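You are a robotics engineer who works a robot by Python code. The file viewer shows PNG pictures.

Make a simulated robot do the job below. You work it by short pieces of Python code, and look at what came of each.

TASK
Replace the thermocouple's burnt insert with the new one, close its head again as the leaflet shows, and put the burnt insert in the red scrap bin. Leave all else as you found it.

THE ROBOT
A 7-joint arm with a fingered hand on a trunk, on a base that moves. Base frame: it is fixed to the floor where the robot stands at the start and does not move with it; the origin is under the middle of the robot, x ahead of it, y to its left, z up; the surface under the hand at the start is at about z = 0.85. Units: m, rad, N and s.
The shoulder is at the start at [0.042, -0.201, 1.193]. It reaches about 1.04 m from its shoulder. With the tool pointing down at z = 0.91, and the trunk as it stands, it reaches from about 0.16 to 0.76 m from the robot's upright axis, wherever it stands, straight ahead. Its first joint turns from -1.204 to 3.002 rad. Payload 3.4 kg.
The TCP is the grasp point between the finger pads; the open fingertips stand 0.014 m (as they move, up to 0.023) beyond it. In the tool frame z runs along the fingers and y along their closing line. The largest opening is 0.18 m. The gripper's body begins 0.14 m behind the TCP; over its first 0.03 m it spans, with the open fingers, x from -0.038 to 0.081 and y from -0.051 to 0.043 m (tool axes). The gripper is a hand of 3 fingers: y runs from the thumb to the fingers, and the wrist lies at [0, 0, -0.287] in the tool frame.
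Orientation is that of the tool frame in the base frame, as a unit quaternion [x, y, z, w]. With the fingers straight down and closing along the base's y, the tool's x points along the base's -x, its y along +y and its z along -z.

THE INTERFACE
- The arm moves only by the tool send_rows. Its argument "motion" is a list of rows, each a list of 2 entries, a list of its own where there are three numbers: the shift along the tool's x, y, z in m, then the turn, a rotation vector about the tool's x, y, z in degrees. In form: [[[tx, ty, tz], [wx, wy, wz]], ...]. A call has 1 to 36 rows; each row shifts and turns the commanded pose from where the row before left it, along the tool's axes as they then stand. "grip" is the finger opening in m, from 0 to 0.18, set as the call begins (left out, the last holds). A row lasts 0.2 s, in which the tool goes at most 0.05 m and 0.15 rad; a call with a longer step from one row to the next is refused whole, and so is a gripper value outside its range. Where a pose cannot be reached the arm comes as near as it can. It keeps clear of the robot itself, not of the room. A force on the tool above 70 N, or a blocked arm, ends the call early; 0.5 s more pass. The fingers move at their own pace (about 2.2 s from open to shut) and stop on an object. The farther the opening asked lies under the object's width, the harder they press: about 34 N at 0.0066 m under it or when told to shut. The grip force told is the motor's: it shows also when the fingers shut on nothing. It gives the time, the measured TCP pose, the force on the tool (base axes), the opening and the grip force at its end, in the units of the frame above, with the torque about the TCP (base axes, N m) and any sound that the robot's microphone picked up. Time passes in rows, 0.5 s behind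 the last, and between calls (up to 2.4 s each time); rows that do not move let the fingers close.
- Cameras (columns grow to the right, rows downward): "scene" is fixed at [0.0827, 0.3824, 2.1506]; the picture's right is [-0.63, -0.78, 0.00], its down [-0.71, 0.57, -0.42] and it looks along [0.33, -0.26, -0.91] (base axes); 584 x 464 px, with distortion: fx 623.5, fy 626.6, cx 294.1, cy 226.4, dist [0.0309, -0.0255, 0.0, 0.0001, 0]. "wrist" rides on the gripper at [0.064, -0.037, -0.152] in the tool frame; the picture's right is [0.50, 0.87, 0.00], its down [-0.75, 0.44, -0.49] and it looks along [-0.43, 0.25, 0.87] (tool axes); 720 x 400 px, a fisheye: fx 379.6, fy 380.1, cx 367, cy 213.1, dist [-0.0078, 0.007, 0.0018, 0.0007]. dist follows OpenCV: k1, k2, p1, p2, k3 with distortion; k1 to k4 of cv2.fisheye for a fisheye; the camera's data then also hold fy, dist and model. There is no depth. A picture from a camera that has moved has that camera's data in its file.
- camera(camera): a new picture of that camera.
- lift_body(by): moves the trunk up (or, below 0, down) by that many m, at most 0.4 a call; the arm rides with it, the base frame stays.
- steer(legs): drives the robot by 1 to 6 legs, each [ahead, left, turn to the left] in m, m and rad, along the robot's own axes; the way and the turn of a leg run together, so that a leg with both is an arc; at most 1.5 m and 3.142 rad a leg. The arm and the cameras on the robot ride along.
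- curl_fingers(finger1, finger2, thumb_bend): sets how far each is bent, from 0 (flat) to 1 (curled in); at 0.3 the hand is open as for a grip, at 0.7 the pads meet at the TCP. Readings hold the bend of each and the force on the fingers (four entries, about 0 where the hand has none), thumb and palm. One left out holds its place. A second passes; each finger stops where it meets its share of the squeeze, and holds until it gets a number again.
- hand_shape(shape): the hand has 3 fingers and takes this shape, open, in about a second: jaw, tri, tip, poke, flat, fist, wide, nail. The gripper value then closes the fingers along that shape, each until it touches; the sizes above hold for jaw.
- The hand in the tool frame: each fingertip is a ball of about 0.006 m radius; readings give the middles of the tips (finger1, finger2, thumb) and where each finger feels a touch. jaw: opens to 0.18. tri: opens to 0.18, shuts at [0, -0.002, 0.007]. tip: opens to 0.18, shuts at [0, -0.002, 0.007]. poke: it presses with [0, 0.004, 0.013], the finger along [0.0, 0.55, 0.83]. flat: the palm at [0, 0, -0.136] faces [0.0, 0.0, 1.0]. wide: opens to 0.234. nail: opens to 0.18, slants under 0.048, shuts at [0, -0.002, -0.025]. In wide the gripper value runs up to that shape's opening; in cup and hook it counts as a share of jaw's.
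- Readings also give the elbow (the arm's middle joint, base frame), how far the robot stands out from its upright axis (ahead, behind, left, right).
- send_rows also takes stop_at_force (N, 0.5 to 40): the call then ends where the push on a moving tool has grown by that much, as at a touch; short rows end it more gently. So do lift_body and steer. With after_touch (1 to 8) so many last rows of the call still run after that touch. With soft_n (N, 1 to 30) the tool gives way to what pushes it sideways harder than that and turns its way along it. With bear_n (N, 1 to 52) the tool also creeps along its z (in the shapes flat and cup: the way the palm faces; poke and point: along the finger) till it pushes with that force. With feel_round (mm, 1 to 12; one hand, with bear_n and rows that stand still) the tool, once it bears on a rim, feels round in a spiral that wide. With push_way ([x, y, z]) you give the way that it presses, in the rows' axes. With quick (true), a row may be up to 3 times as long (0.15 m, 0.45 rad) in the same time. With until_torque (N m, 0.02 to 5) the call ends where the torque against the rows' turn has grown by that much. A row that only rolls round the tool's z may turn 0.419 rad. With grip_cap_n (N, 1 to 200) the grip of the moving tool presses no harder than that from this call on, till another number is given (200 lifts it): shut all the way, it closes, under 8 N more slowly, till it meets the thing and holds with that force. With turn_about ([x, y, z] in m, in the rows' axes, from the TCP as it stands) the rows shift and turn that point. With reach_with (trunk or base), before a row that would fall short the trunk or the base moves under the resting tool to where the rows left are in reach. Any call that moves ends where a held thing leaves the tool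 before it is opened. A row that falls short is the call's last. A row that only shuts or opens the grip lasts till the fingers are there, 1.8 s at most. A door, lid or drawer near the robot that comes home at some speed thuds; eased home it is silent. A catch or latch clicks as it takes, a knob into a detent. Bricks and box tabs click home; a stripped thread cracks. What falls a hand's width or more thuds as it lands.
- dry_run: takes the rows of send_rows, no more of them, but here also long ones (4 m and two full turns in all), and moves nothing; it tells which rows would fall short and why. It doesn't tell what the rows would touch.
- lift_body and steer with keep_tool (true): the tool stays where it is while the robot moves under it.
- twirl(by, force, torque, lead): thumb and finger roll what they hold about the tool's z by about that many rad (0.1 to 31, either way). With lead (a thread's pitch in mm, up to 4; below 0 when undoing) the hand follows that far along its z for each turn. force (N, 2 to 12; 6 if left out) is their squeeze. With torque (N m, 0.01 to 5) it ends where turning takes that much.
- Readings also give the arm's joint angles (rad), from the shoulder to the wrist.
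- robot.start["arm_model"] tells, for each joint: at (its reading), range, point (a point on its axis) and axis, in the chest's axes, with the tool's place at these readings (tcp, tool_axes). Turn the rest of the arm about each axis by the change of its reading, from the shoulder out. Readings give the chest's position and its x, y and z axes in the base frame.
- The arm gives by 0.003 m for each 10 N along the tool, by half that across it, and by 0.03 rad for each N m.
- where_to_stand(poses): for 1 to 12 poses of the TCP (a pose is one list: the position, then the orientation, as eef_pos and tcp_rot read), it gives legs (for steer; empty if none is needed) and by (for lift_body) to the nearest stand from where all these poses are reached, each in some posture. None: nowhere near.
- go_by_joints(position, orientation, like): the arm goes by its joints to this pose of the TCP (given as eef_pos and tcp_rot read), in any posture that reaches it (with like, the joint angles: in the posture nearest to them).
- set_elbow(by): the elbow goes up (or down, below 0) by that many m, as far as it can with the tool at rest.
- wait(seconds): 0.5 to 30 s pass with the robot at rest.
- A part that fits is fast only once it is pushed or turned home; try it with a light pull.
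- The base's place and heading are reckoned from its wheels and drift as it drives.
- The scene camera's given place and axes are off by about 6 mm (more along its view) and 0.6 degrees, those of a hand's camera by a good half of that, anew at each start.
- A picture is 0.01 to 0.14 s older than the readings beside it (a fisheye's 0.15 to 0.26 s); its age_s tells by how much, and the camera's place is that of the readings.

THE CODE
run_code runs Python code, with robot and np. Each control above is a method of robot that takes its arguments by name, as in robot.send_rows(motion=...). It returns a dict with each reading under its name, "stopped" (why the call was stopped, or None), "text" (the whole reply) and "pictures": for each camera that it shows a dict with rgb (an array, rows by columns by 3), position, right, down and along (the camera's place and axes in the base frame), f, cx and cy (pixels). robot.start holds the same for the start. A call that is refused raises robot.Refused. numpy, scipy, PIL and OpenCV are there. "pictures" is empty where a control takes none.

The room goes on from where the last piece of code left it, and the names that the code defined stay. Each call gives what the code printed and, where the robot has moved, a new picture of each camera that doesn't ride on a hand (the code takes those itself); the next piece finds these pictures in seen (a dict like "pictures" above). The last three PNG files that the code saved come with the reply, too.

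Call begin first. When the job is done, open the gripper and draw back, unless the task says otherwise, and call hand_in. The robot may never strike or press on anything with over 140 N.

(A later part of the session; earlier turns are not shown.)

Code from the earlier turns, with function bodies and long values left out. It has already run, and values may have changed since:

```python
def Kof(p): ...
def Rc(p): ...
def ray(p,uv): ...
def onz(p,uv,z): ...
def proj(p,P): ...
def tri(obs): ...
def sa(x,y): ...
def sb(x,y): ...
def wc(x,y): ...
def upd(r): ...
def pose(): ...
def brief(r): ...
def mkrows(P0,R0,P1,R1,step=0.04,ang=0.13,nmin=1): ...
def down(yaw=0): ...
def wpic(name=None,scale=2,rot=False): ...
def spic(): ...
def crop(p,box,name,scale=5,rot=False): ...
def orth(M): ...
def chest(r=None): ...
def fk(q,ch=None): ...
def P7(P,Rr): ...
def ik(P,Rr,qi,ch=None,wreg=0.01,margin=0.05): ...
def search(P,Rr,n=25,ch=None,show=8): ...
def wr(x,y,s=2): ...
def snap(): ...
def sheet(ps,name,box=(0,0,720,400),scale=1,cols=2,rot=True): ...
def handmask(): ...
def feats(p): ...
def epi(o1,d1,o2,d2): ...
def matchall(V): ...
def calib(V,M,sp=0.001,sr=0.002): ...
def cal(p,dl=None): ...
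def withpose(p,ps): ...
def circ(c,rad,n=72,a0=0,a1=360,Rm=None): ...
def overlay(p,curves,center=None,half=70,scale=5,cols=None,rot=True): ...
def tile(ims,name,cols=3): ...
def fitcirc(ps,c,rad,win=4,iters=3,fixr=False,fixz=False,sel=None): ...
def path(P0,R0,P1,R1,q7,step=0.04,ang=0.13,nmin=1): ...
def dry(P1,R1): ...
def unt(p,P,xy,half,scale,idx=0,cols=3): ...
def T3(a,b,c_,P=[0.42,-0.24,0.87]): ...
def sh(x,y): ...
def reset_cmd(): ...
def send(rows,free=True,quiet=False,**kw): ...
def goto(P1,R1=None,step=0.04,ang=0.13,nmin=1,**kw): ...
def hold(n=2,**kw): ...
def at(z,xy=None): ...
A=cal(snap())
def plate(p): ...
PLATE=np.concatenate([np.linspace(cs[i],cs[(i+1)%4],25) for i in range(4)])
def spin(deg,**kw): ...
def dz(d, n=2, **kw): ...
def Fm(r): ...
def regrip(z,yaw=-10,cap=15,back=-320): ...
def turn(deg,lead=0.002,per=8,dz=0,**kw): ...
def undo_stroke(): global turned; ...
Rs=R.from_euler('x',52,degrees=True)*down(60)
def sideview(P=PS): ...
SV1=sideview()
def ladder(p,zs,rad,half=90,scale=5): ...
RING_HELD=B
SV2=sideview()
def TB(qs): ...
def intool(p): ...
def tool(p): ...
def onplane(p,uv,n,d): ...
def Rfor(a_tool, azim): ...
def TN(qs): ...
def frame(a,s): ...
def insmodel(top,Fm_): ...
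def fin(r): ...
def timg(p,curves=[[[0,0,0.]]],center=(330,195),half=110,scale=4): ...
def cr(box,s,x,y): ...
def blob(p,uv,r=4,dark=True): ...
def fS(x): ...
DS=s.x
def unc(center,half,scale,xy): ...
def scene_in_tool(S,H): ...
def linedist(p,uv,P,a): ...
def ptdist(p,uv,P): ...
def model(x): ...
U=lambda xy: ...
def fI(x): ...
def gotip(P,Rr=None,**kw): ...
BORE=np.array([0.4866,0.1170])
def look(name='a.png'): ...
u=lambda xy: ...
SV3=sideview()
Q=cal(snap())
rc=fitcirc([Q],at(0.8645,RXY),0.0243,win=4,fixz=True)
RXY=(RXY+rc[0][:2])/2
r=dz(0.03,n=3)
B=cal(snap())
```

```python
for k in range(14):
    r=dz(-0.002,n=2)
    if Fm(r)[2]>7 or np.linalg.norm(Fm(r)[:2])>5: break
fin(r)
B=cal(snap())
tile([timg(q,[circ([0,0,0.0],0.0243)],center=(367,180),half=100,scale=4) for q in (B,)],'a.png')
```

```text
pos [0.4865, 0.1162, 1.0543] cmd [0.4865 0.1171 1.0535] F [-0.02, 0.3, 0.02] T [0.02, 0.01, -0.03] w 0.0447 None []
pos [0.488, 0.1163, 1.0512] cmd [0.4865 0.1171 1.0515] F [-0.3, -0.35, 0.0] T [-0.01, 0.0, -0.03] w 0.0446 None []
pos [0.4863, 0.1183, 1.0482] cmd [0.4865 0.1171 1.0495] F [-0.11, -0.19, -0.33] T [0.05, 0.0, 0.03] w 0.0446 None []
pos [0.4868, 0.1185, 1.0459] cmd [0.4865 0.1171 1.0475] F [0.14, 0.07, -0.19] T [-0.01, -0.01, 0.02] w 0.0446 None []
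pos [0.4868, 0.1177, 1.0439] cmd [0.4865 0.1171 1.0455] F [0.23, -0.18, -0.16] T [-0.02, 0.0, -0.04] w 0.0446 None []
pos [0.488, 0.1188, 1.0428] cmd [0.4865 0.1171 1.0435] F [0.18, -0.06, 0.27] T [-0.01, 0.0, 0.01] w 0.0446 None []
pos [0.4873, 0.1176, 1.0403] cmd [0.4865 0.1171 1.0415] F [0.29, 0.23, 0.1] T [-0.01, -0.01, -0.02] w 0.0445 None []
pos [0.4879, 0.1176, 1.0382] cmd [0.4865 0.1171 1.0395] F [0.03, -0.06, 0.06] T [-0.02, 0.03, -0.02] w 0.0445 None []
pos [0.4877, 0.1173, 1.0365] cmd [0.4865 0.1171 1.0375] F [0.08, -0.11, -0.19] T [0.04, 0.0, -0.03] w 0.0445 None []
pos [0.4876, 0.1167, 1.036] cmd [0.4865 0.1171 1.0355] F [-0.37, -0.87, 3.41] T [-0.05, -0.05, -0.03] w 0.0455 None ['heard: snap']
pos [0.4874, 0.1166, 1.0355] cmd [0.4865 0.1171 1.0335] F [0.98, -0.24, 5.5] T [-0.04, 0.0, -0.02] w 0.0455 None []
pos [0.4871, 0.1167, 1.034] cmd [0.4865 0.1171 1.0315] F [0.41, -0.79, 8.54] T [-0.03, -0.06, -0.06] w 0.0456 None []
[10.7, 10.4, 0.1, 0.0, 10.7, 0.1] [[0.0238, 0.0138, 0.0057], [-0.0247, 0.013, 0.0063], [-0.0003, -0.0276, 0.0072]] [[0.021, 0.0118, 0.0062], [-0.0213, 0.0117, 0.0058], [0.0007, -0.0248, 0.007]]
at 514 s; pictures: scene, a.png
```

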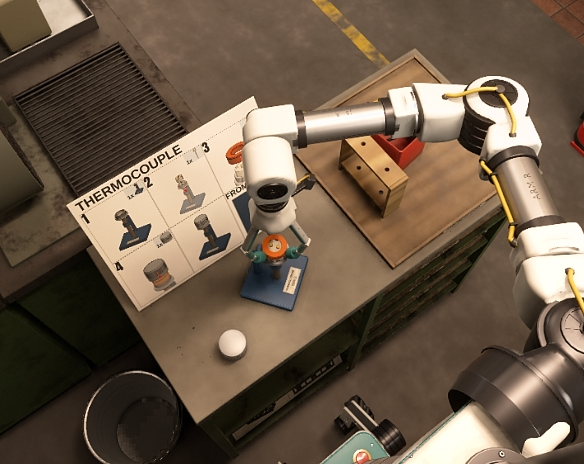

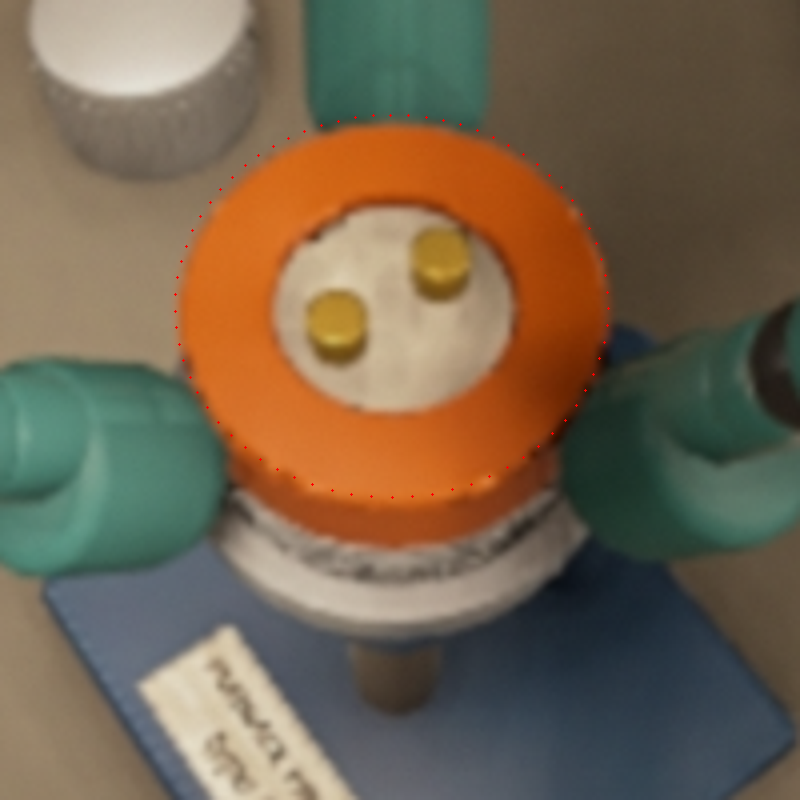

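```python
dz(0.003)
hold(3,grip=0.07)
goto(at(1.07,BORE),down(60),step=0.01)
goto(at(1.10),down(60),quiet=True,grip=0.15)
SV4=sideview()
tile([overlay(q,[circ(at(1.0335),0.0243)],center=proj(q,at(1.015))[0],half=80,scale=5) for q in (SV4,SV1)],'a.png')
```

```text
pos [0.4872, 0.1165, 1.0344] cmd [0.4865 0.1171 1.0345] F [-0.72, -0.87, 5.52] T [-0.04, -0.01, -0.02] w 0.0455 None []
t=517.4 pos [0.4859 0.1174 1.0361] z [-0.001   0.0017 -1.    ] y [-0.8674  0.4976  0.0017] F [-0.9, -0.5, -0.5] T [0.0, -0.01, -0.01] w 0.0693 gf 0.2 stop None
   innov mm [-0.6  0.3  1.6] mrad [1.6 0.3 2.1] q7 1.581
t=518.6 pos [0.4861 0.1168 1.0697] z [-0.001   0.0017 -1.    ] y [-0.8674  0.4976  0.0017] F [0.6, 0.5, -0.3] T [-0.03, 0.03, -0.01] w 0.0693 gf 0.1 stop None
   innov mm [-0.5 -0.2 -0.3] mrad [1.7 1.  2.8] q7 1.59
t=522.5 pos [0.488  0.0741 1.0579] z [ 0.0026  0.7896 -0.6136] y [-0.8665  0.3081  0.3928] F [-0.4, 0.0, 0.6] T [0.02, 0.03, 0.04] w 0.1521 gf 0.0 stop None
   innov mm [ 1.  -0.9 -2.1] mrad [ 2.7 -2.4 -1.5] q7 0.661
at 523 s; pictures: scene, a.png
```

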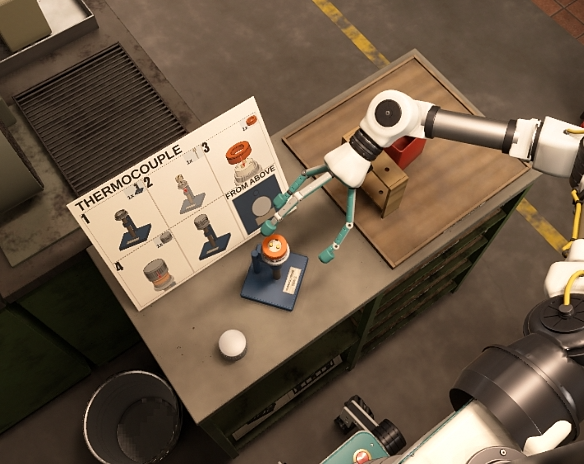

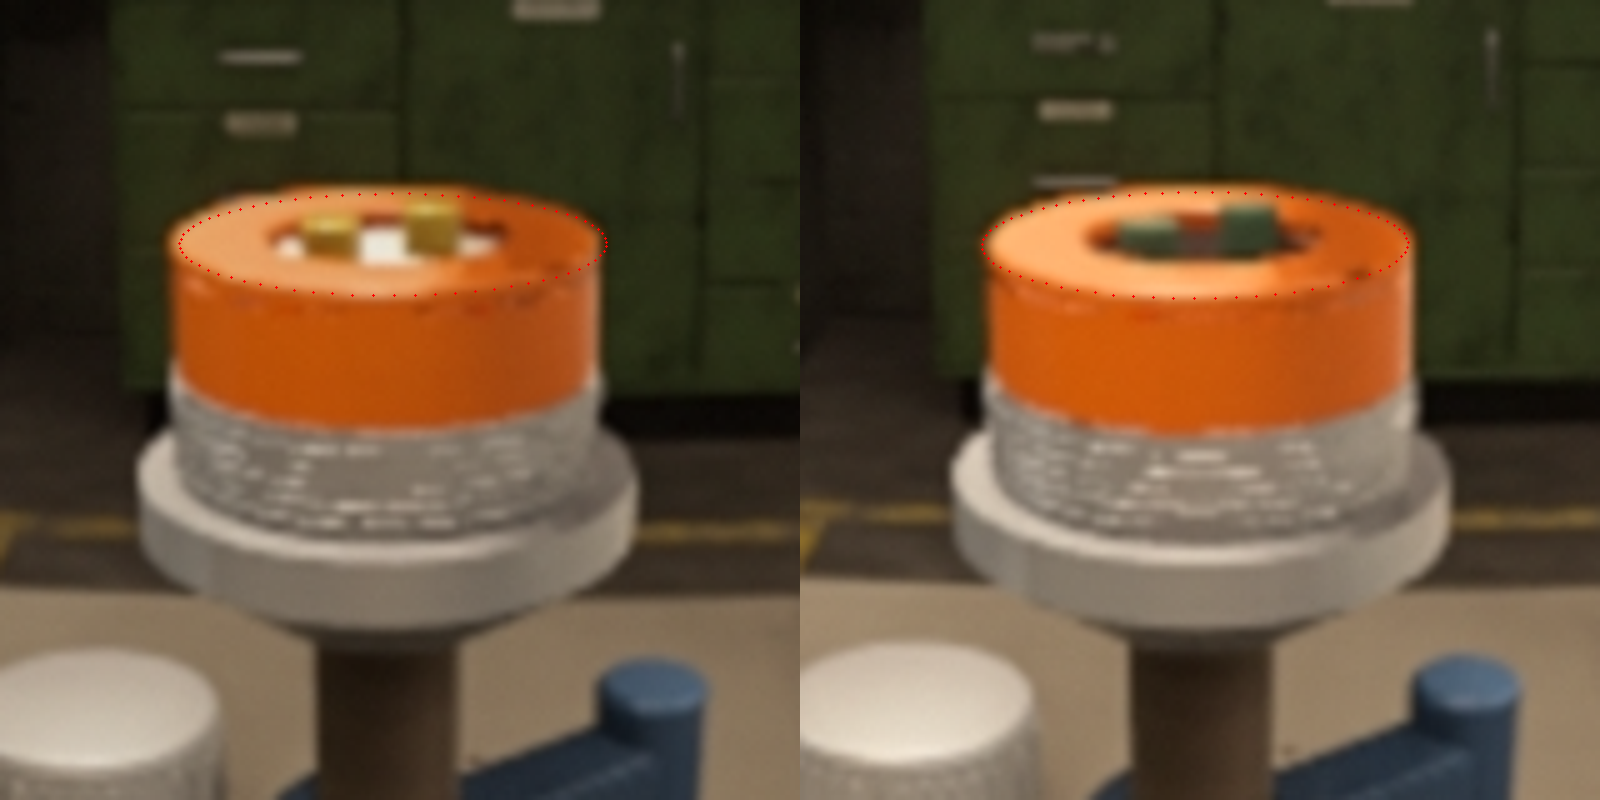

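```python
goto([0.487,0.075,1.11],Rs,quiet=True)
goto(at(1.12),down(60),quiet=True,grip=0.09)
CXY=np.array([0.4203,0.2808])
goto(at(1.11,CXY),down(150),quiet=True)
goto(at(1.08,CXY),down(252),quiet=True)
goto(at(0.95,CXY),down(252),step=0.03)
goto(at(0.925,CXY),down(252),step=0.01)
Q=cal(snap());cc2=fitcirc([Q],at(0.888,CXY),0.0277,win=4,fixz=True);print(cc2)
CXY=(CXY+cc2[0][:2])/2
r=goto(at(0.8735,CXY),down(252),step=0.005,stop_at_force=3)
hold(2,grip=0.068,quiet=True)
r=hold(7,grip=0.0,grip_cap_n=15);fin(r)
dz(0.01,n=3);r=dz(0.03,n=3);fin(r)
B=cal(snap())
tile([timg(q,[circ([0,0,-0.0145],0.0277)],center=(367,200),half=100,scale=4) for q in (B,)],'a.png')
```

```text
t=534.0 pos [0.4186 0.28   0.9491] z [-0.004   0.0021 -1.    ] y [ 0.9512 -0.3087 -0.0044] F [0.5, 0.5, 0.3] T [0.0, 0.0, 0.01] w 0.0895 gf 0.1 stop None
   innov mm [-1.7 -0.8 -0.9] mrad [2.1 4.  0.4] q7 -1.442
t=535.1 pos [0.4219 0.2805 0.9241] z [ 0.0012 -0.0016 -1.    ] y [ 0.9512 -0.3087  0.0016] F [0.5, 0.0, 0.3] T [0.01, 0.0, 0.02] w 0.0895 gf 0.0 stop None
   innov mm [ 1.6 -0.3 -0.9] mrad [-1.6 -1.2  0.4] q7 -1.45
(array([0.4204, 0.2822, 0.888 ]), np.float64(0.02771687124587216), np.float64(0.00012396235063818692), 88)
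t=538.3 pos [0.4204 0.2824 0.873 ] z [ 0.0012 -0.0016 -1.    ] y [ 0.9512 -0.3087  0.0016] F [0.5, -0.1, 0.1] T [-0.02, 0.0, 0.01] w 0.0895 gf 0.0 stop None
   innov mm [ 0.1  0.9 -0.5] mrad [-1.6 -1.2  0.4] q7 -1.475
t=542.0 pos [0.4201 0.2824 0.8728] z [ 0.0012 -0.0016 -1.    ] y [ 0.9512 -0.3087  0.0016] F [0.4, -0.4, 1.0] T [0.0, -0.02, 0.0] w 0.0532 gf 15.1 stop None
   innov mm [-0.2  0.7 -0.6] mrad [-1.2 -0.9  0.3] q7 -1.473
[13.8, 13.5, 0.1, 0.0, 14.2, 0.1] [[0.0279, 0.0173, 0.0072], [-0.0291, 0.0167, 0.0073], [0.0008, -0.0289, 0.0074]] [[0.0253, 0.0153, 0.0074], [-0.0262, 0.0158, 0.0075], [0.0, -0.0272, 0.0075]]
pos [0.4198, 0.2827, 0.8839] cmd [0.4203 0.2817 0.8834] F [-0.22, 0.0, -1.04] T [-0.01, 0.02, -0.01] w 0.0532 None []
pos [0.4193, 0.2819, 0.9133] cmd [0.4203 0.2817 0.9134] F [0.31, 0.22, -1.24] T [0.0, 0.02, 0.0] w 0.0532 None []
[13.9, 14.0, 0.1, 0.0, 13.9, 0.0] [[0.0279, 0.0173, 0.0072], [-0.0291, 0.0167, 0.0073], [0.0001, -0.0293, 0.0061]] [[0.0249, 0.0149, 0.0071], [-0.0261, 0.0161, 0.0074], [-0.0004, -0.0268, 0.0057]]
at 545 s; pictures: scene, a.png
```

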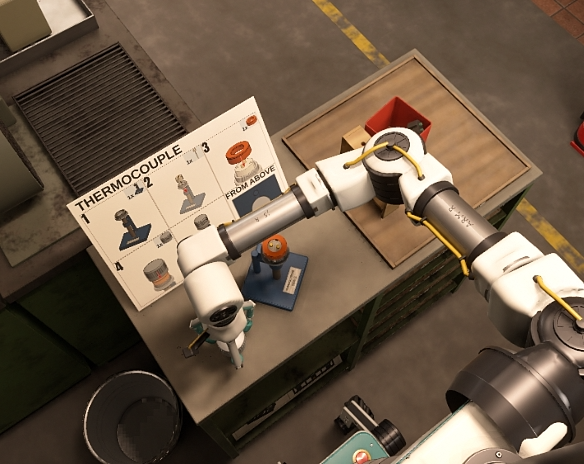

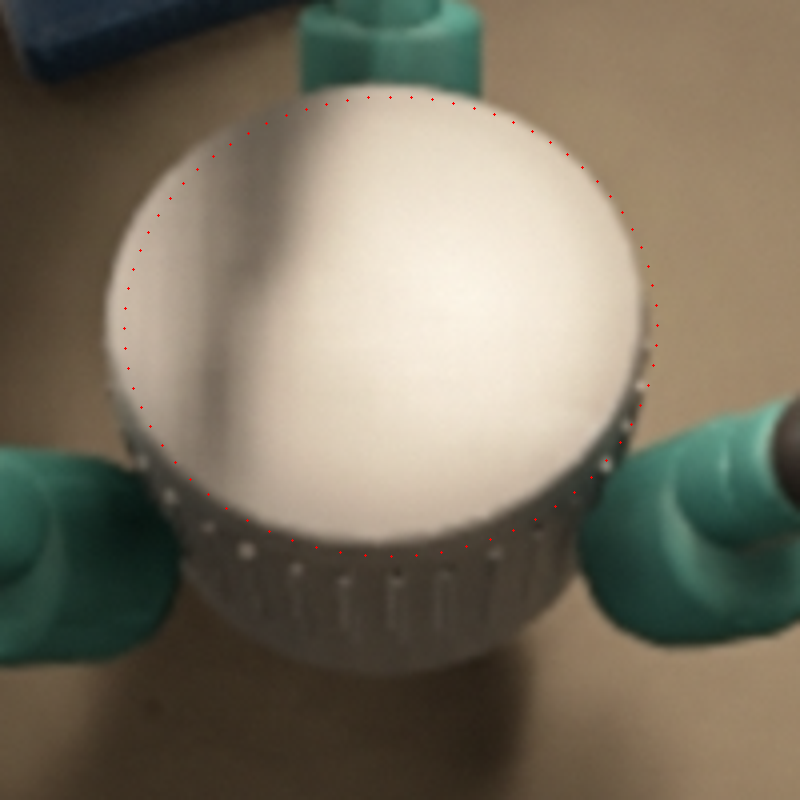

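```python
ct=fitcirc([tool(B)],[0,0.0015,-0.0148],0.0277,win=5,fixr=True);print(ct)
ct2=fitcirc([tool(B)],[0,0.0015,-0.0148],0.0277,win=5,fixz=True);print(ct2)
A0=fitcirc([tool(A)],[0,0,-0.0125],0.0277,win=5,fixz=True);print('first grip',A0)
OFF=np.r_[ct2[0][:2],0]
def gocap(z,yaw,**kw): return goto(at(z,BORE)-down(yaw).apply(OFF),down(yaw),**kw)
goto(at(1.10,CXY),down(252),quiet=True)
gocap(1.095,270,step=0.03)
gocap(1.08,270,step=0.01)
gocap(1.068,270,step=0.005)
B=cal(snap());S=cal(spic(),DS)
tile([overlay(B,[circ(at(1.006,BORE),0.0295),circ(B['tcp']+B['rot'].apply(OFF+[0,0,0.023]),0.0295)],center=(367,180),half=100,scale=4),overlay(S,[[at(1.006,BORE)]],half=40,scale=10,rot=False)],'a.png')
```

```text
(array([-0.0003,  0.0021, -0.0151]), np.float64(0.0277), np.float64(0.00012013088567387753), 86)
(array([-0.0004,  0.0022, -0.0148]), np.float64(0.027761860814127435), np.float64(0.00011793193816428404), 86)
first grip (array([ 0.0002,  0.0013, -0.0125]), np.float64(0.027984591599233555), np.float64(0.0001724316702179842), 88)
t=548.4 pos [0.4848 0.1198 1.0937] z [-0.0028  0.0028 -1.    ] y [ 1.     -0.0014 -0.0028] F [0.8, -1.2, -1.5] T [0.02, 0.03, 0.0] w 0.0527 gf 15.0 stop None
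   innov mm [ 0.4  2.4 -1.3] mrad [ 2.8  2.8 -1.4] q7 -2.056
t=549.2 pos [0.4842 0.1176 1.0808] z [-0.0014 -0.0014 -1.    ] y [ 1.     -0.0028 -0.0014] F [-0.5, -0.4, -1.3] T [0.01, 0.01, 0.04] w 0.0527 gf 15.3 stop None
   innov mm [-0.2  0.2  0.8] mrad [-1.4  1.4 -2.8] q7 -2.058
t=550.2 pos [0.4856 0.1174 1.068 ] z [-0.0014 -0.0014 -1.    ] y [ 1.     -0.0028 -0.0014] F [-0.4, 0.2, -0.9] T [0.01, -0.03, 0.01] w 0.0527 gf 14.7 stop None
   innov mm [ 1.2 -0.   0. ] mrad [-1.4  1.4 -2.8] q7 -2.061
at 551 s; pictures: scene, a.png
```

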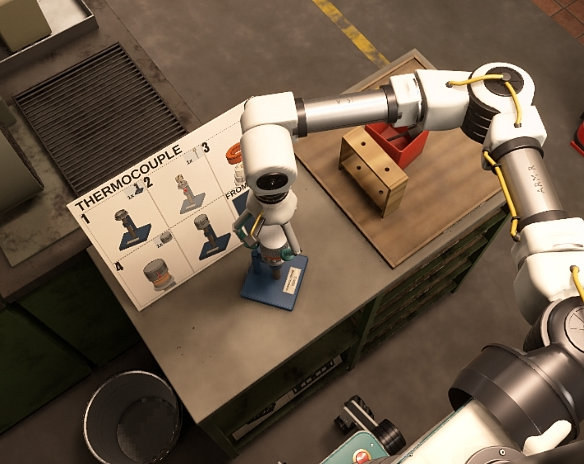

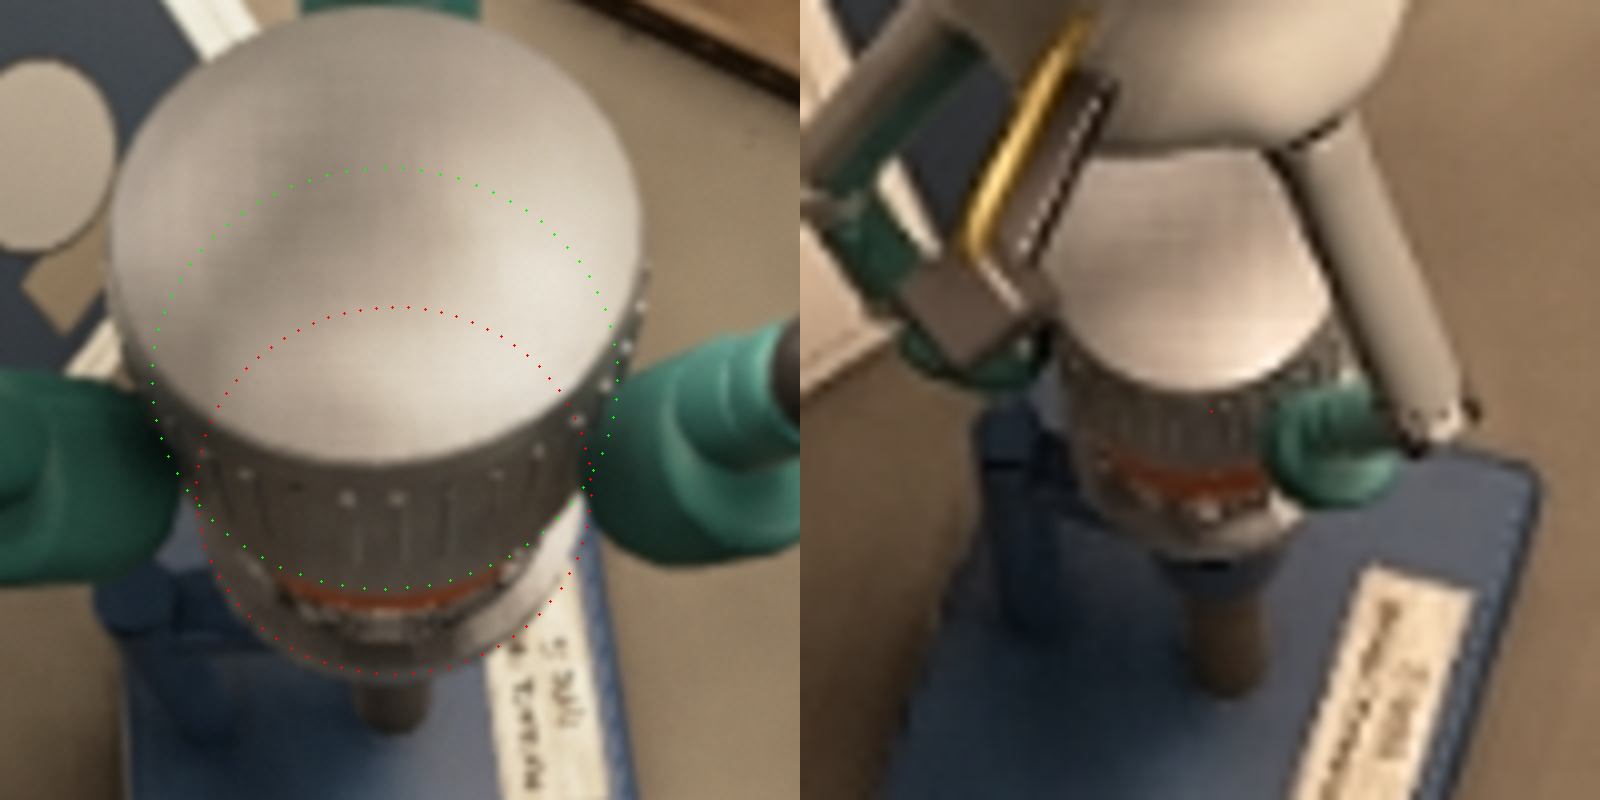

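```python
dz(-0.005,n=3)
for k in range(16):
    r=dz(-0.002,n=2)
    if Fm(r)[2]>2 or np.linalg.norm(Fm(r)[:2])>4: break
fin(r)
B=cal(snap())
tile([overlay(B,[circ(at(1.006,BORE),0.0295)],center=(367,180),half=100,scale=4)],'a.png')
```

```text
pos [0.4847, 0.1172, 1.0635] cmd [0.4847 0.1174 1.063 ] F [-0.1, -0.29, -1.09] T [0.0, -0.01, -0.02] w 0.0531 None []
pos [0.4839, 0.1166, 1.0611] cmd [0.4847 0.1174 1.061 ] F [-0.06, -0.21, -1.04] T [0.0, -0.02, 0.01] w 0.0531 None []
pos [0.4848, 0.1177, 1.0597] cmd [0.4847 0.1174 1.059 ] F [0.13, 0.4, -1.02] T [0.0, -0.01, -0.03] w 0.0531 None []
pos [0.4834, 0.1172, 1.0561] cmd [0.4847 0.1174 1.057 ] F [0.06, 0.19, -0.78] T [0.0, -0.03, -0.02] w 0.0537 None []
pos [0.4832, 0.1172, 1.0552] cmd [0.4847 0.1174 1.055 ] F [0.64, -0.31, -0.61] T [-0.03, -0.01, 0.01] w 0.0537 None []
pos [0.4839, 0.1168, 1.0517] cmd [0.4847 0.1174 1.053 ] F [-0.21, 0.14, -0.97] T [0.02, -0.01, 0.01] w 0.0539 None []
pos [0.4845, 0.1166, 1.0494] cmd [0.4847 0.1174 1.051 ] F [0.24, -0.01, -0.98] T [0.02, 0.01, 0.03] w 0.0539 None []
pos [0.4846, 0.1171, 1.0492] cmd [0.4847 0.1174 1.049 ] F [0.94, 0.0, -0.48] T [-0.04, -0.03, 0.01] w 0.0539 None []
pos [0.4836, 0.1165, 1.0466] cmd [0.4847 0.1174 1.047 ] F [1.45, -0.27, -0.41] T [-0.03, -0.03, 0.02] w 0.0535 None []
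pos [0.4836, 0.117, 1.0445] cmd [0.4847 0.1174 1.045 ] F [1.87, -0.17, -0.19] T [0.02, -0.03, 0.05] w 0.0535 None []
pos [0.4835, 0.1175, 1.0432] cmd [0.4847 0.1174 1.043 ] F [1.55, -0.35, -0.08] T [-0.01, -0.08, -0.01] w 0.0535 None []
pos [0.4831, 0.1166, 1.0412] cmd [0.4847 0.1174 1.041 ] F [1.78, -0.53, -0.36] T [-0.01, -0.06, -0.04] w 0.0535 None []
pos [0.4843, 0.1169, 1.0385] cmd [0.4847 0.1174 1.039 ] F [1.92, -0.48, 0.08] T [-0.02, -0.08, -0.01] w 0.0535 None []
pos [0.4858, 0.1159, 1.0363] cmd [0.4847 0.1174 1.037 ] F [3.14, -0.43, -1.01] T [-0.05, 0.01, 0.01] w 0.0537 None []
pos [0.4859, 0.1159, 1.0358] cmd [0.4847 0.1174 1.035 ] F [2.23, -0.7, 1.92] T [0.0, 0.01, -0.05] w 0.0541 None []
pos [0.484, 0.1172, 1.0365] cmd [0.4847 0.1174 1.033 ] F [2.97, -1.76, 4.89] T [-0.05, 0.02, -0.02] w 0.0539 None []
[14.7, 15.9, 0.0, 0.0, 12.0, 0.1] [[0.0281, 0.0184, 0.0056], [-0.0291, 0.0172, 0.0062], [0.0004, -0.0298, 0.0063]] [[0.0242, 0.0161, 0.0058], [-0.0265, 0.0166, 0.0066], [-0.0001, -0.0259, 0.0054]]
at 569 s; pictures: scene, a.png
```

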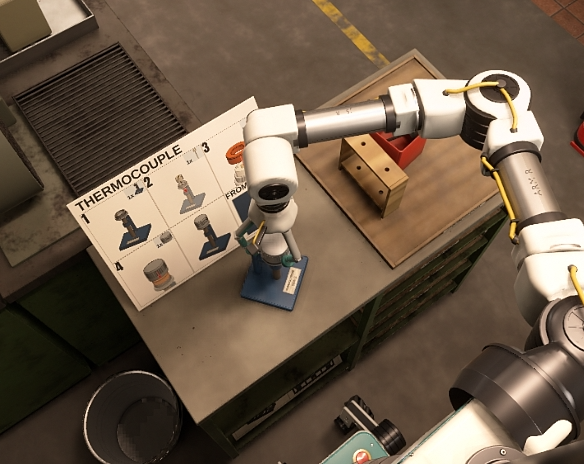

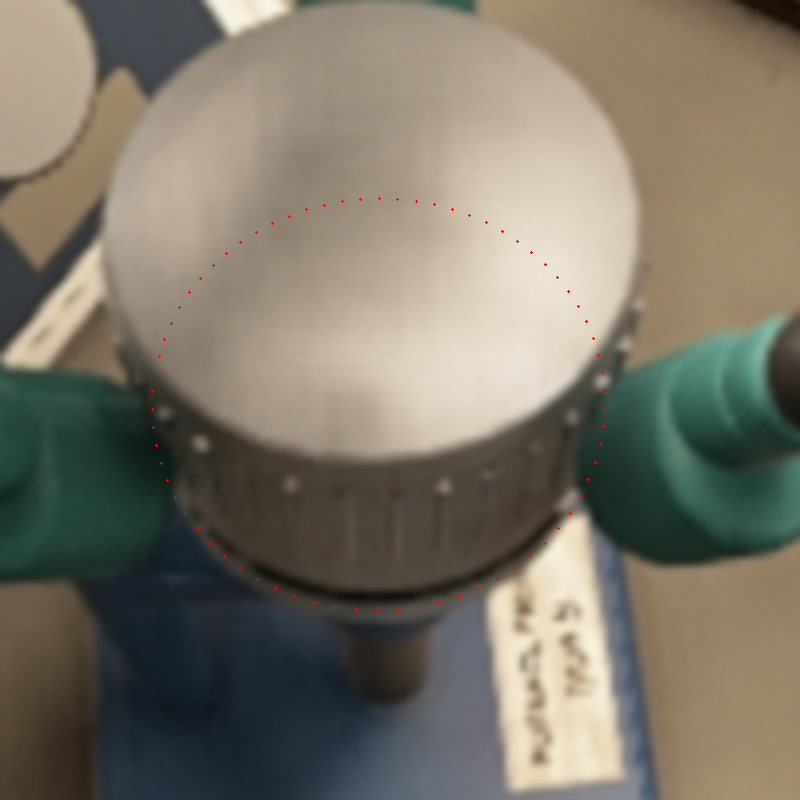

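```python
dz([0.0007,0,0.002])
def regrip2(z,cap=15,fwd=None):
    hold(3,grip=0.08,quiet=True)
    if fwd:
        spin(fwd/2,quiet=True);spin(fwd/2,quiet=True)
    goto(at(z,BORE),down(305),quiet=True)
    hold(2,grip=0.066,quiet=True)
    return hold(5,grip=0.0,grip_cap_n=cap)
regrip2(1.0365)
r=dz(-0.0012)
screwed=0
for k in range(7):
    r=turn(-45,until_torque=0.25);screwed+=45
    if r['stopped'] or np.linalg.norm(Fm(r))>12:break
print(screwed)
B=cal(snap())
tile([overlay(B,[circ(at(1.006,BORE),0.0295)],center=(367,180),half=100,scale=4)],'a.png')
```

```text
pos [0.4842, 0.1172, 1.0369] cmd [0.4854 0.1174 1.035 ] F [1.3, -2.15, 2.06] T [-0.02, 0.01, -0.03] w 0.0533 None []
t=576.4 pos [0.4839 0.117  1.0352] z [-0.0017  0.0054 -1.    ] y [0.8168 0.5769 0.0017] F [-2.1, -0.5, -0.8] T [-0.01, 0.01, -0.03] w 0.0527 gf 14.9 stop None
   innov mm [-2.5  0.4 -1.2] mrad [3.8 1.9 3. ] q7 -2.686
pos [0.4842, 0.1171, 1.0351] cmd [0.4864 0.1166 1.0352] F [-2.6, -0.88, 0.11] T [0.0, 0.02, 0.02] w 0.0531 None []
pos [0.4851, 0.1175, 1.0355] cmdz 1.0350 F [-1.13, 2.88, 0.08] T [-0.01, -0.01, 0.04] q7 -1.904 w 0.0532 None []
pos [0.487, 0.119, 1.0346] cmdz 1.0347 F [2.21, 3.52, -0.04] T [-0.03, -0.06, 0.02] q7 -1.117 w 0.0532 None []
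pos [0.4885, 0.1185, 1.0344] cmdz 1.0345 F [4.4, 2.44, 0.06] T [-0.01, -0.01, 0.05] q7 -0.335 w 0.0534 None []
pos [0.489, 0.1157, 1.0351] cmdz 1.0342 F [3.89, 0.52, 0.49] T [0.01, 0.03, 0.03] q7 0.445 w 0.0535 None []
pos [0.487, 0.1156, 1.0335] cmdz 1.0340 F [2.75, -0.68, 0.32] T [0.04, 0.0, 0.01] q7 1.216 w 0.0535 None []
pos [0.4863, 0.115, 1.034] cmdz 1.0337 F [1.74, -1.96, 0.04] T [-0.02, -0.02, -0.01] q7 1.997 w 0.0539 None []
pos [0.4857, 0.1162, 1.0328] cmdz 1.0335 F [-0.51, -2.23, 0.19] T [-0.04, 0.02, 0.0] q7 2.77 w 0.0539 None []
315
at 590 s; pictures: scene, a.png
```

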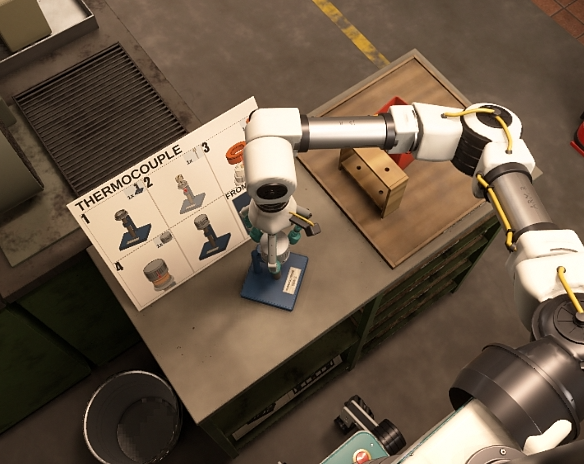

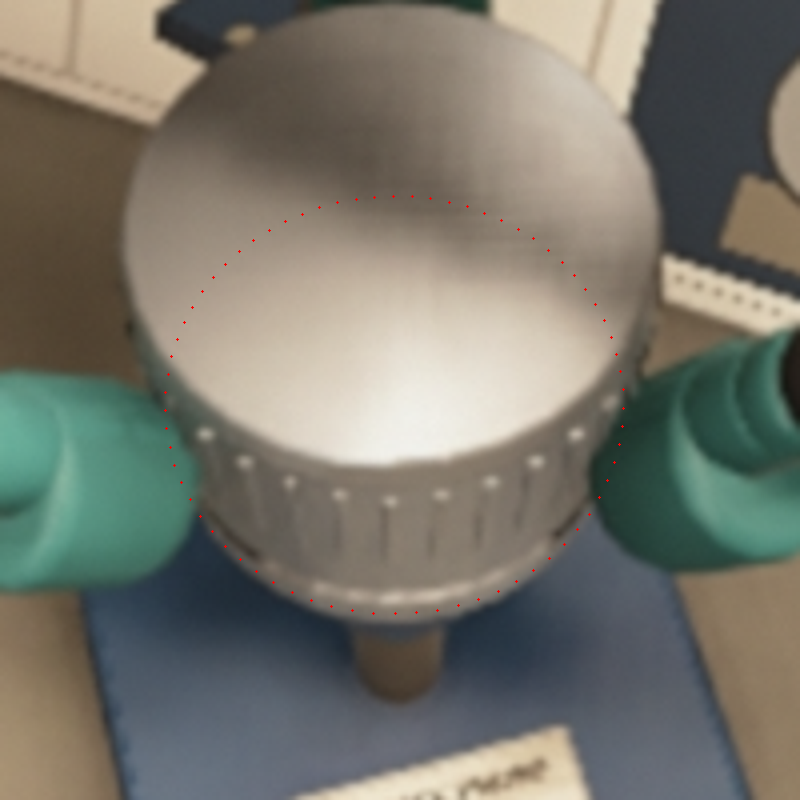

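```python
r=dz(0.002);eng=Fm(r)[2]<-2.5;r=dz(-0.002);print('engaged',eng)
if eng:
    BORE2=BORE.copy();BORE=BORE+np.array([0.0005,0.0002])
    stop=False
    for z in (1.0345,1.033):
        regrip2(z,fwd=315)
        r=dz(-0.0005)
        for k in range(7):
            r=turn(-45,until_torque=0.25);screwed+=45
            if r['stopped'] or np.linalg.norm(Fm(r))>12: stop=True;break
        if stop:break
print(screwed)
```

```text
pos [0.4857, 0.1162, 1.0332] cmd [0.4864 0.1166 1.0355] F [-0.3, -2.19, 0.12] T [0.01, -0.02, 0.0] w 0.0539 None []
pos [0.4857, 0.1162, 1.0329] cmd [0.4864 0.1166 1.0335] F [-0.35, -2.74, -0.19] T [-0.02, -0.02, 0.01] w 0.0539 None []
engaged False
315
at 593 s; pictures: scene
```

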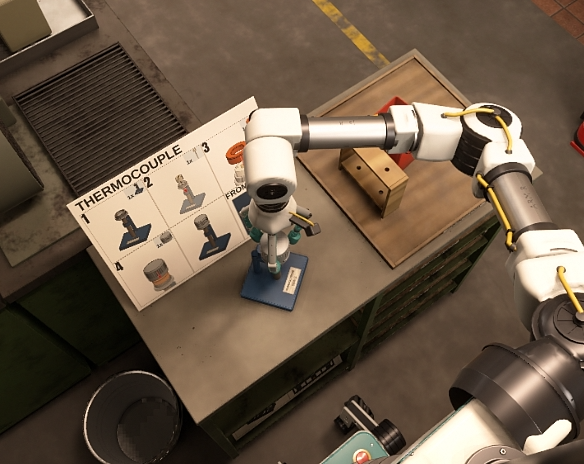

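```python
tot=0
for k in range(6):
    r=dz(0.001);tot+=0.001
    if Fm(r)[2]<-3:break
B=cal(snap())
r=dz(-tot)
B2=cal(snap())
tile([overlay(q,[circ(at(1.006,BORE),0.0295)],center=(367,180),half=100,scale=4) for q in (B,B2)],'a.png')
```

```text
pos [0.4856, 0.116, 1.0331] cmd [0.4864 0.1166 1.0345] F [0.62, -1.66, 0.0] T [0.01, 0.0, 0.02] w 0.0539 None []
pos [0.4857, 0.1161, 1.0333] cmd [0.4864 0.1166 1.0355] F [-0.94, -2.29, -1.54] T [0.01, -0.04, 0.0] w 0.0539 None []
pos [0.4853, 0.1161, 1.0351] cmd [0.4864 0.1166 1.0365] F [-0.32, -1.06, -4.44] T [0.01, 0.0, -0.01] w 0.0539 None []
pos [0.4853, 0.1162, 1.0346] cmd [0.4864 0.1166 1.0335] F [-0.67, -2.06, -0.49] T [0.01, -0.01, 0.0] w 0.0537 None []
at 598 s; pictures: scene, a.png
```

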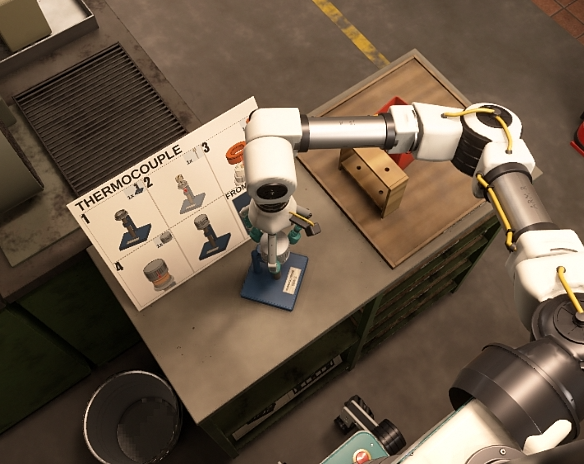

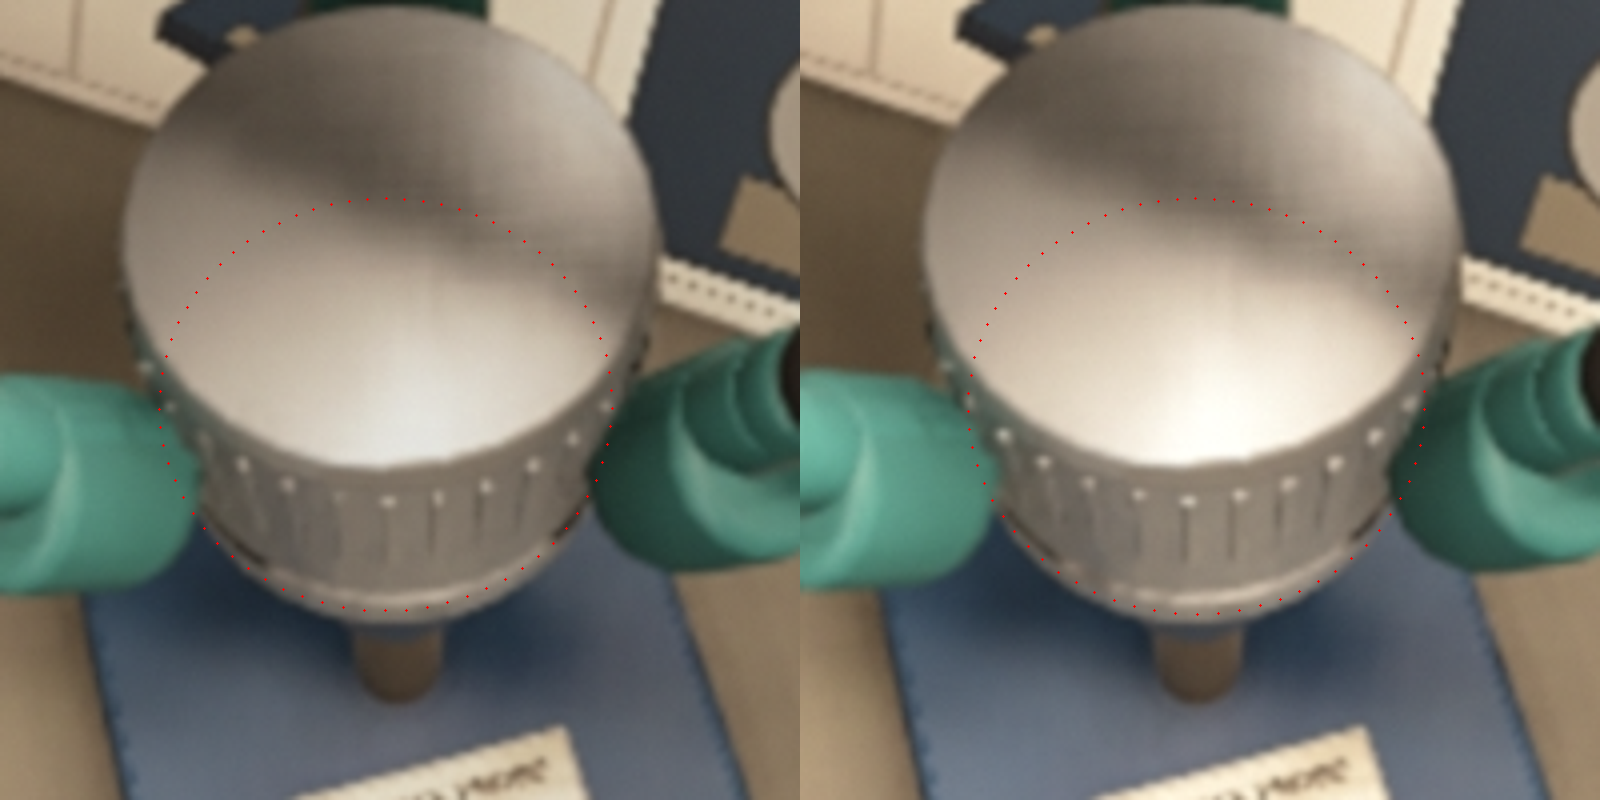

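```python
BORE=BORE+np.array([0.0005,0.0002])
stop=False
for z in (1.035,1.0335):
    regrip2(z,fwd=315)
    r=dz(-0.0005)
    for k in range(7):
        r=turn(-45,until_torque=0.25);screwed+=45
        if r['stopped'] or np.linalg.norm(Fm(r))>12: stop=True;break
    if stop:break
print(screwed)
```

```text
t=608.1 pos [0.4857 0.1177 1.0353] z [ 0.0081  0.0026 -1.    ] y [0.8178 0.5754 0.0081] F [-1.3, -0.5, 0.0] T [0.02, -0.04, 0.0] w 0.0542 gf 14.5 stop None
   innov mm [-1.   0.5  0. ] mrad [ 2.4 -6.3  1.2] q7 -2.681
pos [0.4858, 0.1179, 1.0351] cmd [0.4867 0.1172 1.0348] F [-1.23, -1.5, 0.17] T [0.0, -0.05, 0.01] w 0.0543 None []
pos [0.488, 0.1178, 1.0345] cmdz 1.0346 F [0.59, 0.18, -0.13] T [-0.05, -0.06, 0.01] q7 -1.901 w 0.0543 None []
pos [0.4868, 0.1178, 1.0345] cmdz 1.0343 F [2.37, 0.08, 0.11] T [-0.04, -0.02, 0.03] q7 -1.117 w 0.0543 None []
pos [0.4877, 0.1179, 1.0349] cmdz 1.0341 F [3.29, -0.62, -0.17] T [-0.04, 0.0, 0.01] q7 -0.34 w 0.0547 None []
pos [0.4867, 0.116, 1.0346] cmdz 1.0338 F [1.52, -2.79, -0.35] T [-0.01, -0.02, 0.02] q7 0.44 w 0.0539 None []
pos [0.4852, 0.1158, 1.0345] cmdz 1.0336 F [0.92, -2.65, -0.16] T [0.0, -0.02, 0.0] q7 1.22 w 0.0539 None []
pos [0.4853, 0.1161, 1.0342] cmdz 1.0333 F [-2.34, -1.5, 0.18] T [0.04, -0.02, 0.03] q7 1.995 w 0.0538 None []
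pos [0.4866, 0.1169, 1.0327] cmdz 1.0331 F [-0.26, -1.89, -0.06] T [-0.03, -0.01, 0.05] q7 2.772 w 0.0541 None []
t=631.2 pos [0.4868 0.1164 1.0353] z [-0.0001 -0.0045 -1.    ] y [ 0.8168  0.5769 -0.0026] F [-0.9, -0.6, -0.5] T [0.01, 0.0, -0.03] w 0.0539 gf 15.1 stop None
   innov mm [-0.5 -0.9  1.3] mrad [-3.6  0.7  3. ] q7 -2.683
pos [0.4869, 0.1168, 1.0352] cmd [0.4873 0.1173 1.0335] F [-0.67, -1.59, -0.13] T [-0.03, 0.03, 0.0] w 0.054 None []
pos [0.4872, 0.1167, 1.0349] cmdz 1.0333 F [1.63, 0.27, 0.19] T [0.01, -0.01, 0.02] q7 -1.901 w 0.0538 None []
pos [0.4861, 0.1164, 1.0351] cmdz 1.0330 F [2.04, -1.03, 0.57] T [0.01, -0.03, 0.05] q7 -1.121 w 0.0539 None []
pos [0.4872, 0.1165, 1.0356] cmdz 1.0328 F [3.66, -1.98, 0.04] T [-0.02, 0.0, 0.02] q7 -0.337 w 0.054 None []
pos [0.487, 0.1161, 1.0353] cmdz 1.0325 F [3.64, -2.86, 0.04] T [0.02, -0.04, 0.04] q7 0.443 w 0.0544 None []
pos [0.487, 0.1164, 1.034] cmdz 1.0323 F [0.86, -2.53, 0.14] T [0.0, 0.01, 0.02] q7 1.216 w 0.0543 None []
pos [0.4857, 0.117, 1.033] cmdz 1.0320 F [0.13, -2.5, -0.22] T [-0.01, -0.04, 0.02] q7 1.993 w 0.0548 None []
pos [0.4858, 0.1174, 1.0329] cmdz 1.0318 F [0.27, -1.39, 0.11] T [-0.01, -0.05, 0.07] q7 2.77 w 0.0546 None []
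945
at 645 s; pictures: scene
```

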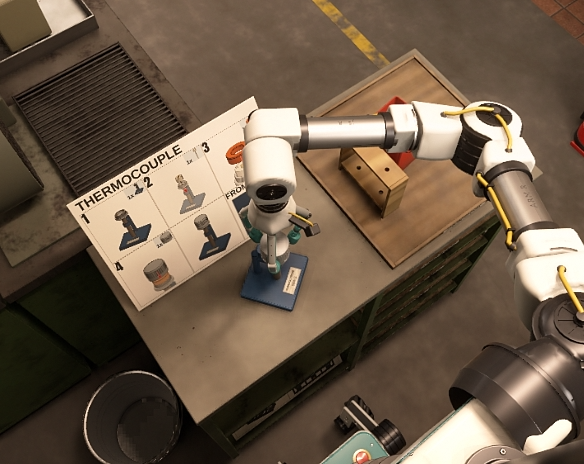

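```python
regrip2(1.032,cap=25,fwd=315)
r=dz(-0.0003)
for k in range(20):
    st=30 if screwed<1030 else 12
    r=turn(-st,per=3,until_torque=0.25);screwed+=st
    if r['stopped'] or np.linalg.norm(Fm(r))>12 or r['ft_torque'][2]>0.2 or r['joint angles'][6]>2.5: break
print(screwed,r['text'])
```

```text
t=655.4 pos [0.486  0.1177 1.0342] z [ 0.0018 -0.0009 -1.    ] y [0.8184 0.5747 0.0009] F [-1.9, -1.1, 0.2] T [0.02, -0.06, 0.01] w 0.0536 gf 25.0 stop None
   innov mm [-1.   0.2  1.4] mrad [-0.7 -1.3  1.4] q7 -2.681
pos [0.486, 0.1178, 1.0342] cmd [0.487  0.1175 1.0325] F [-1.57, -1.18, 0.0] T [0.05, -0.04, 0.0] w 0.0536 None []
pos [0.4868, 0.1169, 1.0349] cmdz 1.0323 F [0.18, 0.58, -0.04] T [-0.06, -0.04, 0.04] q7 -2.157 w 0.0536 None []
pos [0.4872, 0.1169, 1.0348] cmdz 1.0321 F [2.58, 1.8, -0.21] T [0.01, 0.01, 0.02] q7 -1.635 w 0.0542 None []
pos [0.4873, 0.1168, 1.0324] cmdz 1.0320 F [3.04, -0.19, 0.08] T [-0.01, 0.01, 0.03] q7 -1.124 w 0.0534 None []
pos [0.4874, 0.1167, 1.0322] cmdz 1.0319 F [3.17, -1.18, 0.04] T [0.0, 0.07, 0.06] q7 -0.906 w 0.0534 None []
pos [0.4881, 0.1156, 1.0327] cmdz 1.0318 F [4.3, -0.5, 0.31] T [0.0, 0.0, 0.07] q7 -0.705 w 0.0532 None []
pos [0.4881, 0.1155, 1.0325] cmdz 1.0318 F [3.48, -1.12, 0.0] T [0.06, 0.07, 0.3] q7 -0.499 w 0.0537 None []
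1071 clock: 668.7
eef_pos: [0.4881, 0.1155, 1.0325]
tcp_rot: [1.0, -0.006, 0.0, -0.001]
ft_force: [3.7, -1.5, -1.1]
mean force: [3.48, -1.12, 0.0]
ft_torque: [0.06, 0.07, 0.3]
gripper_width: 0.0537
grip_force: 25.1
shape: tip
bend: [0.59, 0.59, 0.58]
finger forces: [24.8, 23.3, 0.1, 0.0, 25.8, 0.1]
fingertips: [[0.0278, 0.0148, 0.006], [-0.0284, 0.016, 0.0068], [-0.0002, -0.0316, 0.0068]]
touch: [[0.0248, 0.0124, 0.0063], [-0.0259, 0.0138, 0.0069], [0.0001, -0.0293, 0.0071]]
joint angles: [1.353, 0.649, -1.482, 1.716, -1.754, 1.553, -0.499]
elbow: [0.3383, -0.2056, 1.3338]
joints allow a turn about the tool's z of: [3.491, -2.443]
trunk travel left (down, up): [-0.51, 0.032]
robot x, y, heading: [-0.0001, 0.2009, 0.001]
stands out: [0.593, 0.268, 0.265, 0.487]
chest position: [0.0064, 0.1977, 1.4026]
chest axes: [[1.0, -0.0011, -0.0047], [0.0012, 1.0, 0.0042], [0.0047, -0.0042, 1.0]]
at 669 s; pictures: scene
```

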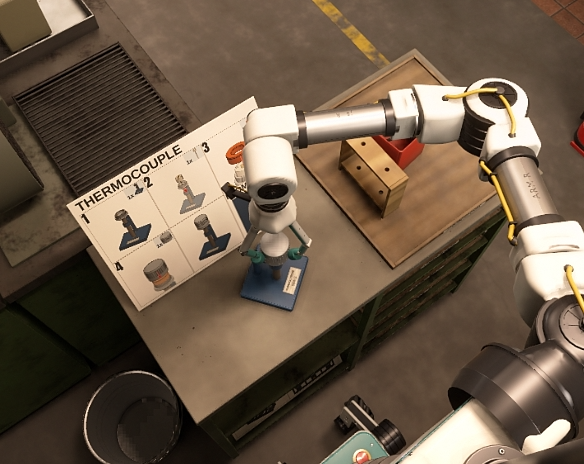

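```python
P0=cal(snap())
for k in range(8):
    r=turn(-2,per=1,lead=0);screwed+=2
    print('   ',r['fingertips'])
    if r['ft_torque'][2]>0.48: break
P1=cal(snap())
tile([overlay(q,[circ(at(1.0445),0.0277),PLATE],center=(367,150),half=140,scale=3) for q in (P0,P1)],'a.png');print(screwed)
```

```text
pos [0.488, 0.1156, 1.0325] cmdz 1.0318 F [3.59, -2.03, 0.07] T [0.02, 0.04, 0.27] q7 -0.464 w 0.0535 None []
    [[0.0278, 0.0148, 0.006], [-0.0284, 0.016, 0.0068], [-0.0002, -0.0316, 0.0068]]
pos [0.4881, 0.1156, 1.0325] cmdz 1.0318 F [3.38, -1.38, 0.44] T [0.05, 0.01, 0.27] q7 -0.435 w 0.0535 None []
    [[0.0278, 0.0148, 0.006], [-0.0285, 0.0144, 0.0073], [-0.0002, -0.0316, 0.0068]]
pos [0.4881, 0.1156, 1.0325] cmdz 1.0318 F [2.6, -2.31, 0.21] T [0.0, 0.03, 0.3] q7 -0.396 w 0.0535 None []
    [[0.0278, 0.0148, 0.006], [-0.0285, 0.0144, 0.0073], [-0.0002, -0.0316, 0.0068]]
pos [0.488, 0.1156, 1.0325] cmdz 1.0318 F [3.33, -1.36, -0.24] T [0.01, -0.01, 0.3] q7 -0.363 w 0.0535 None []
    [[0.0278, 0.0148, 0.006], [-0.0285, 0.0144, 0.0073], [-0.0002, -0.0316, 0.0068]]
pos [0.488, 0.1156, 1.0324] cmdz 1.0318 F [3.29, -1.45, 0.13] T [0.03, 0.01, 0.3] q7 -0.33 w 0.0535 None []
    [[0.0278, 0.0148, 0.006], [-0.0285, 0.0144, 0.0073], [-0.0002, -0.0316, 0.0068]]
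pos [0.4877, 0.1157, 1.0324] cmdz 1.0318 F [3.91, -2.4, 0.13] T [0.01, 0.01, 0.39] q7 -0.297 w 0.0535 None []
    [[0.0278, 0.0148, 0.006], [-0.0281, 0.0165, 0.0059], [-0.0002, -0.0316, 0.0068]]
pos [0.4872, 0.1172, 1.0328] cmdz 1.0318 F [2.18, -2.69, -0.4] T [0.03, 0.05, 0.56] q7 -0.265 w 0.0534 None []
    [[0.0285, 0.0149, 0.0058], [-0.027, 0.0168, 0.0073], [-0.0002, -0.0316, 0.0068]]
1085
at 676 s; pictures: scene, a.png
```

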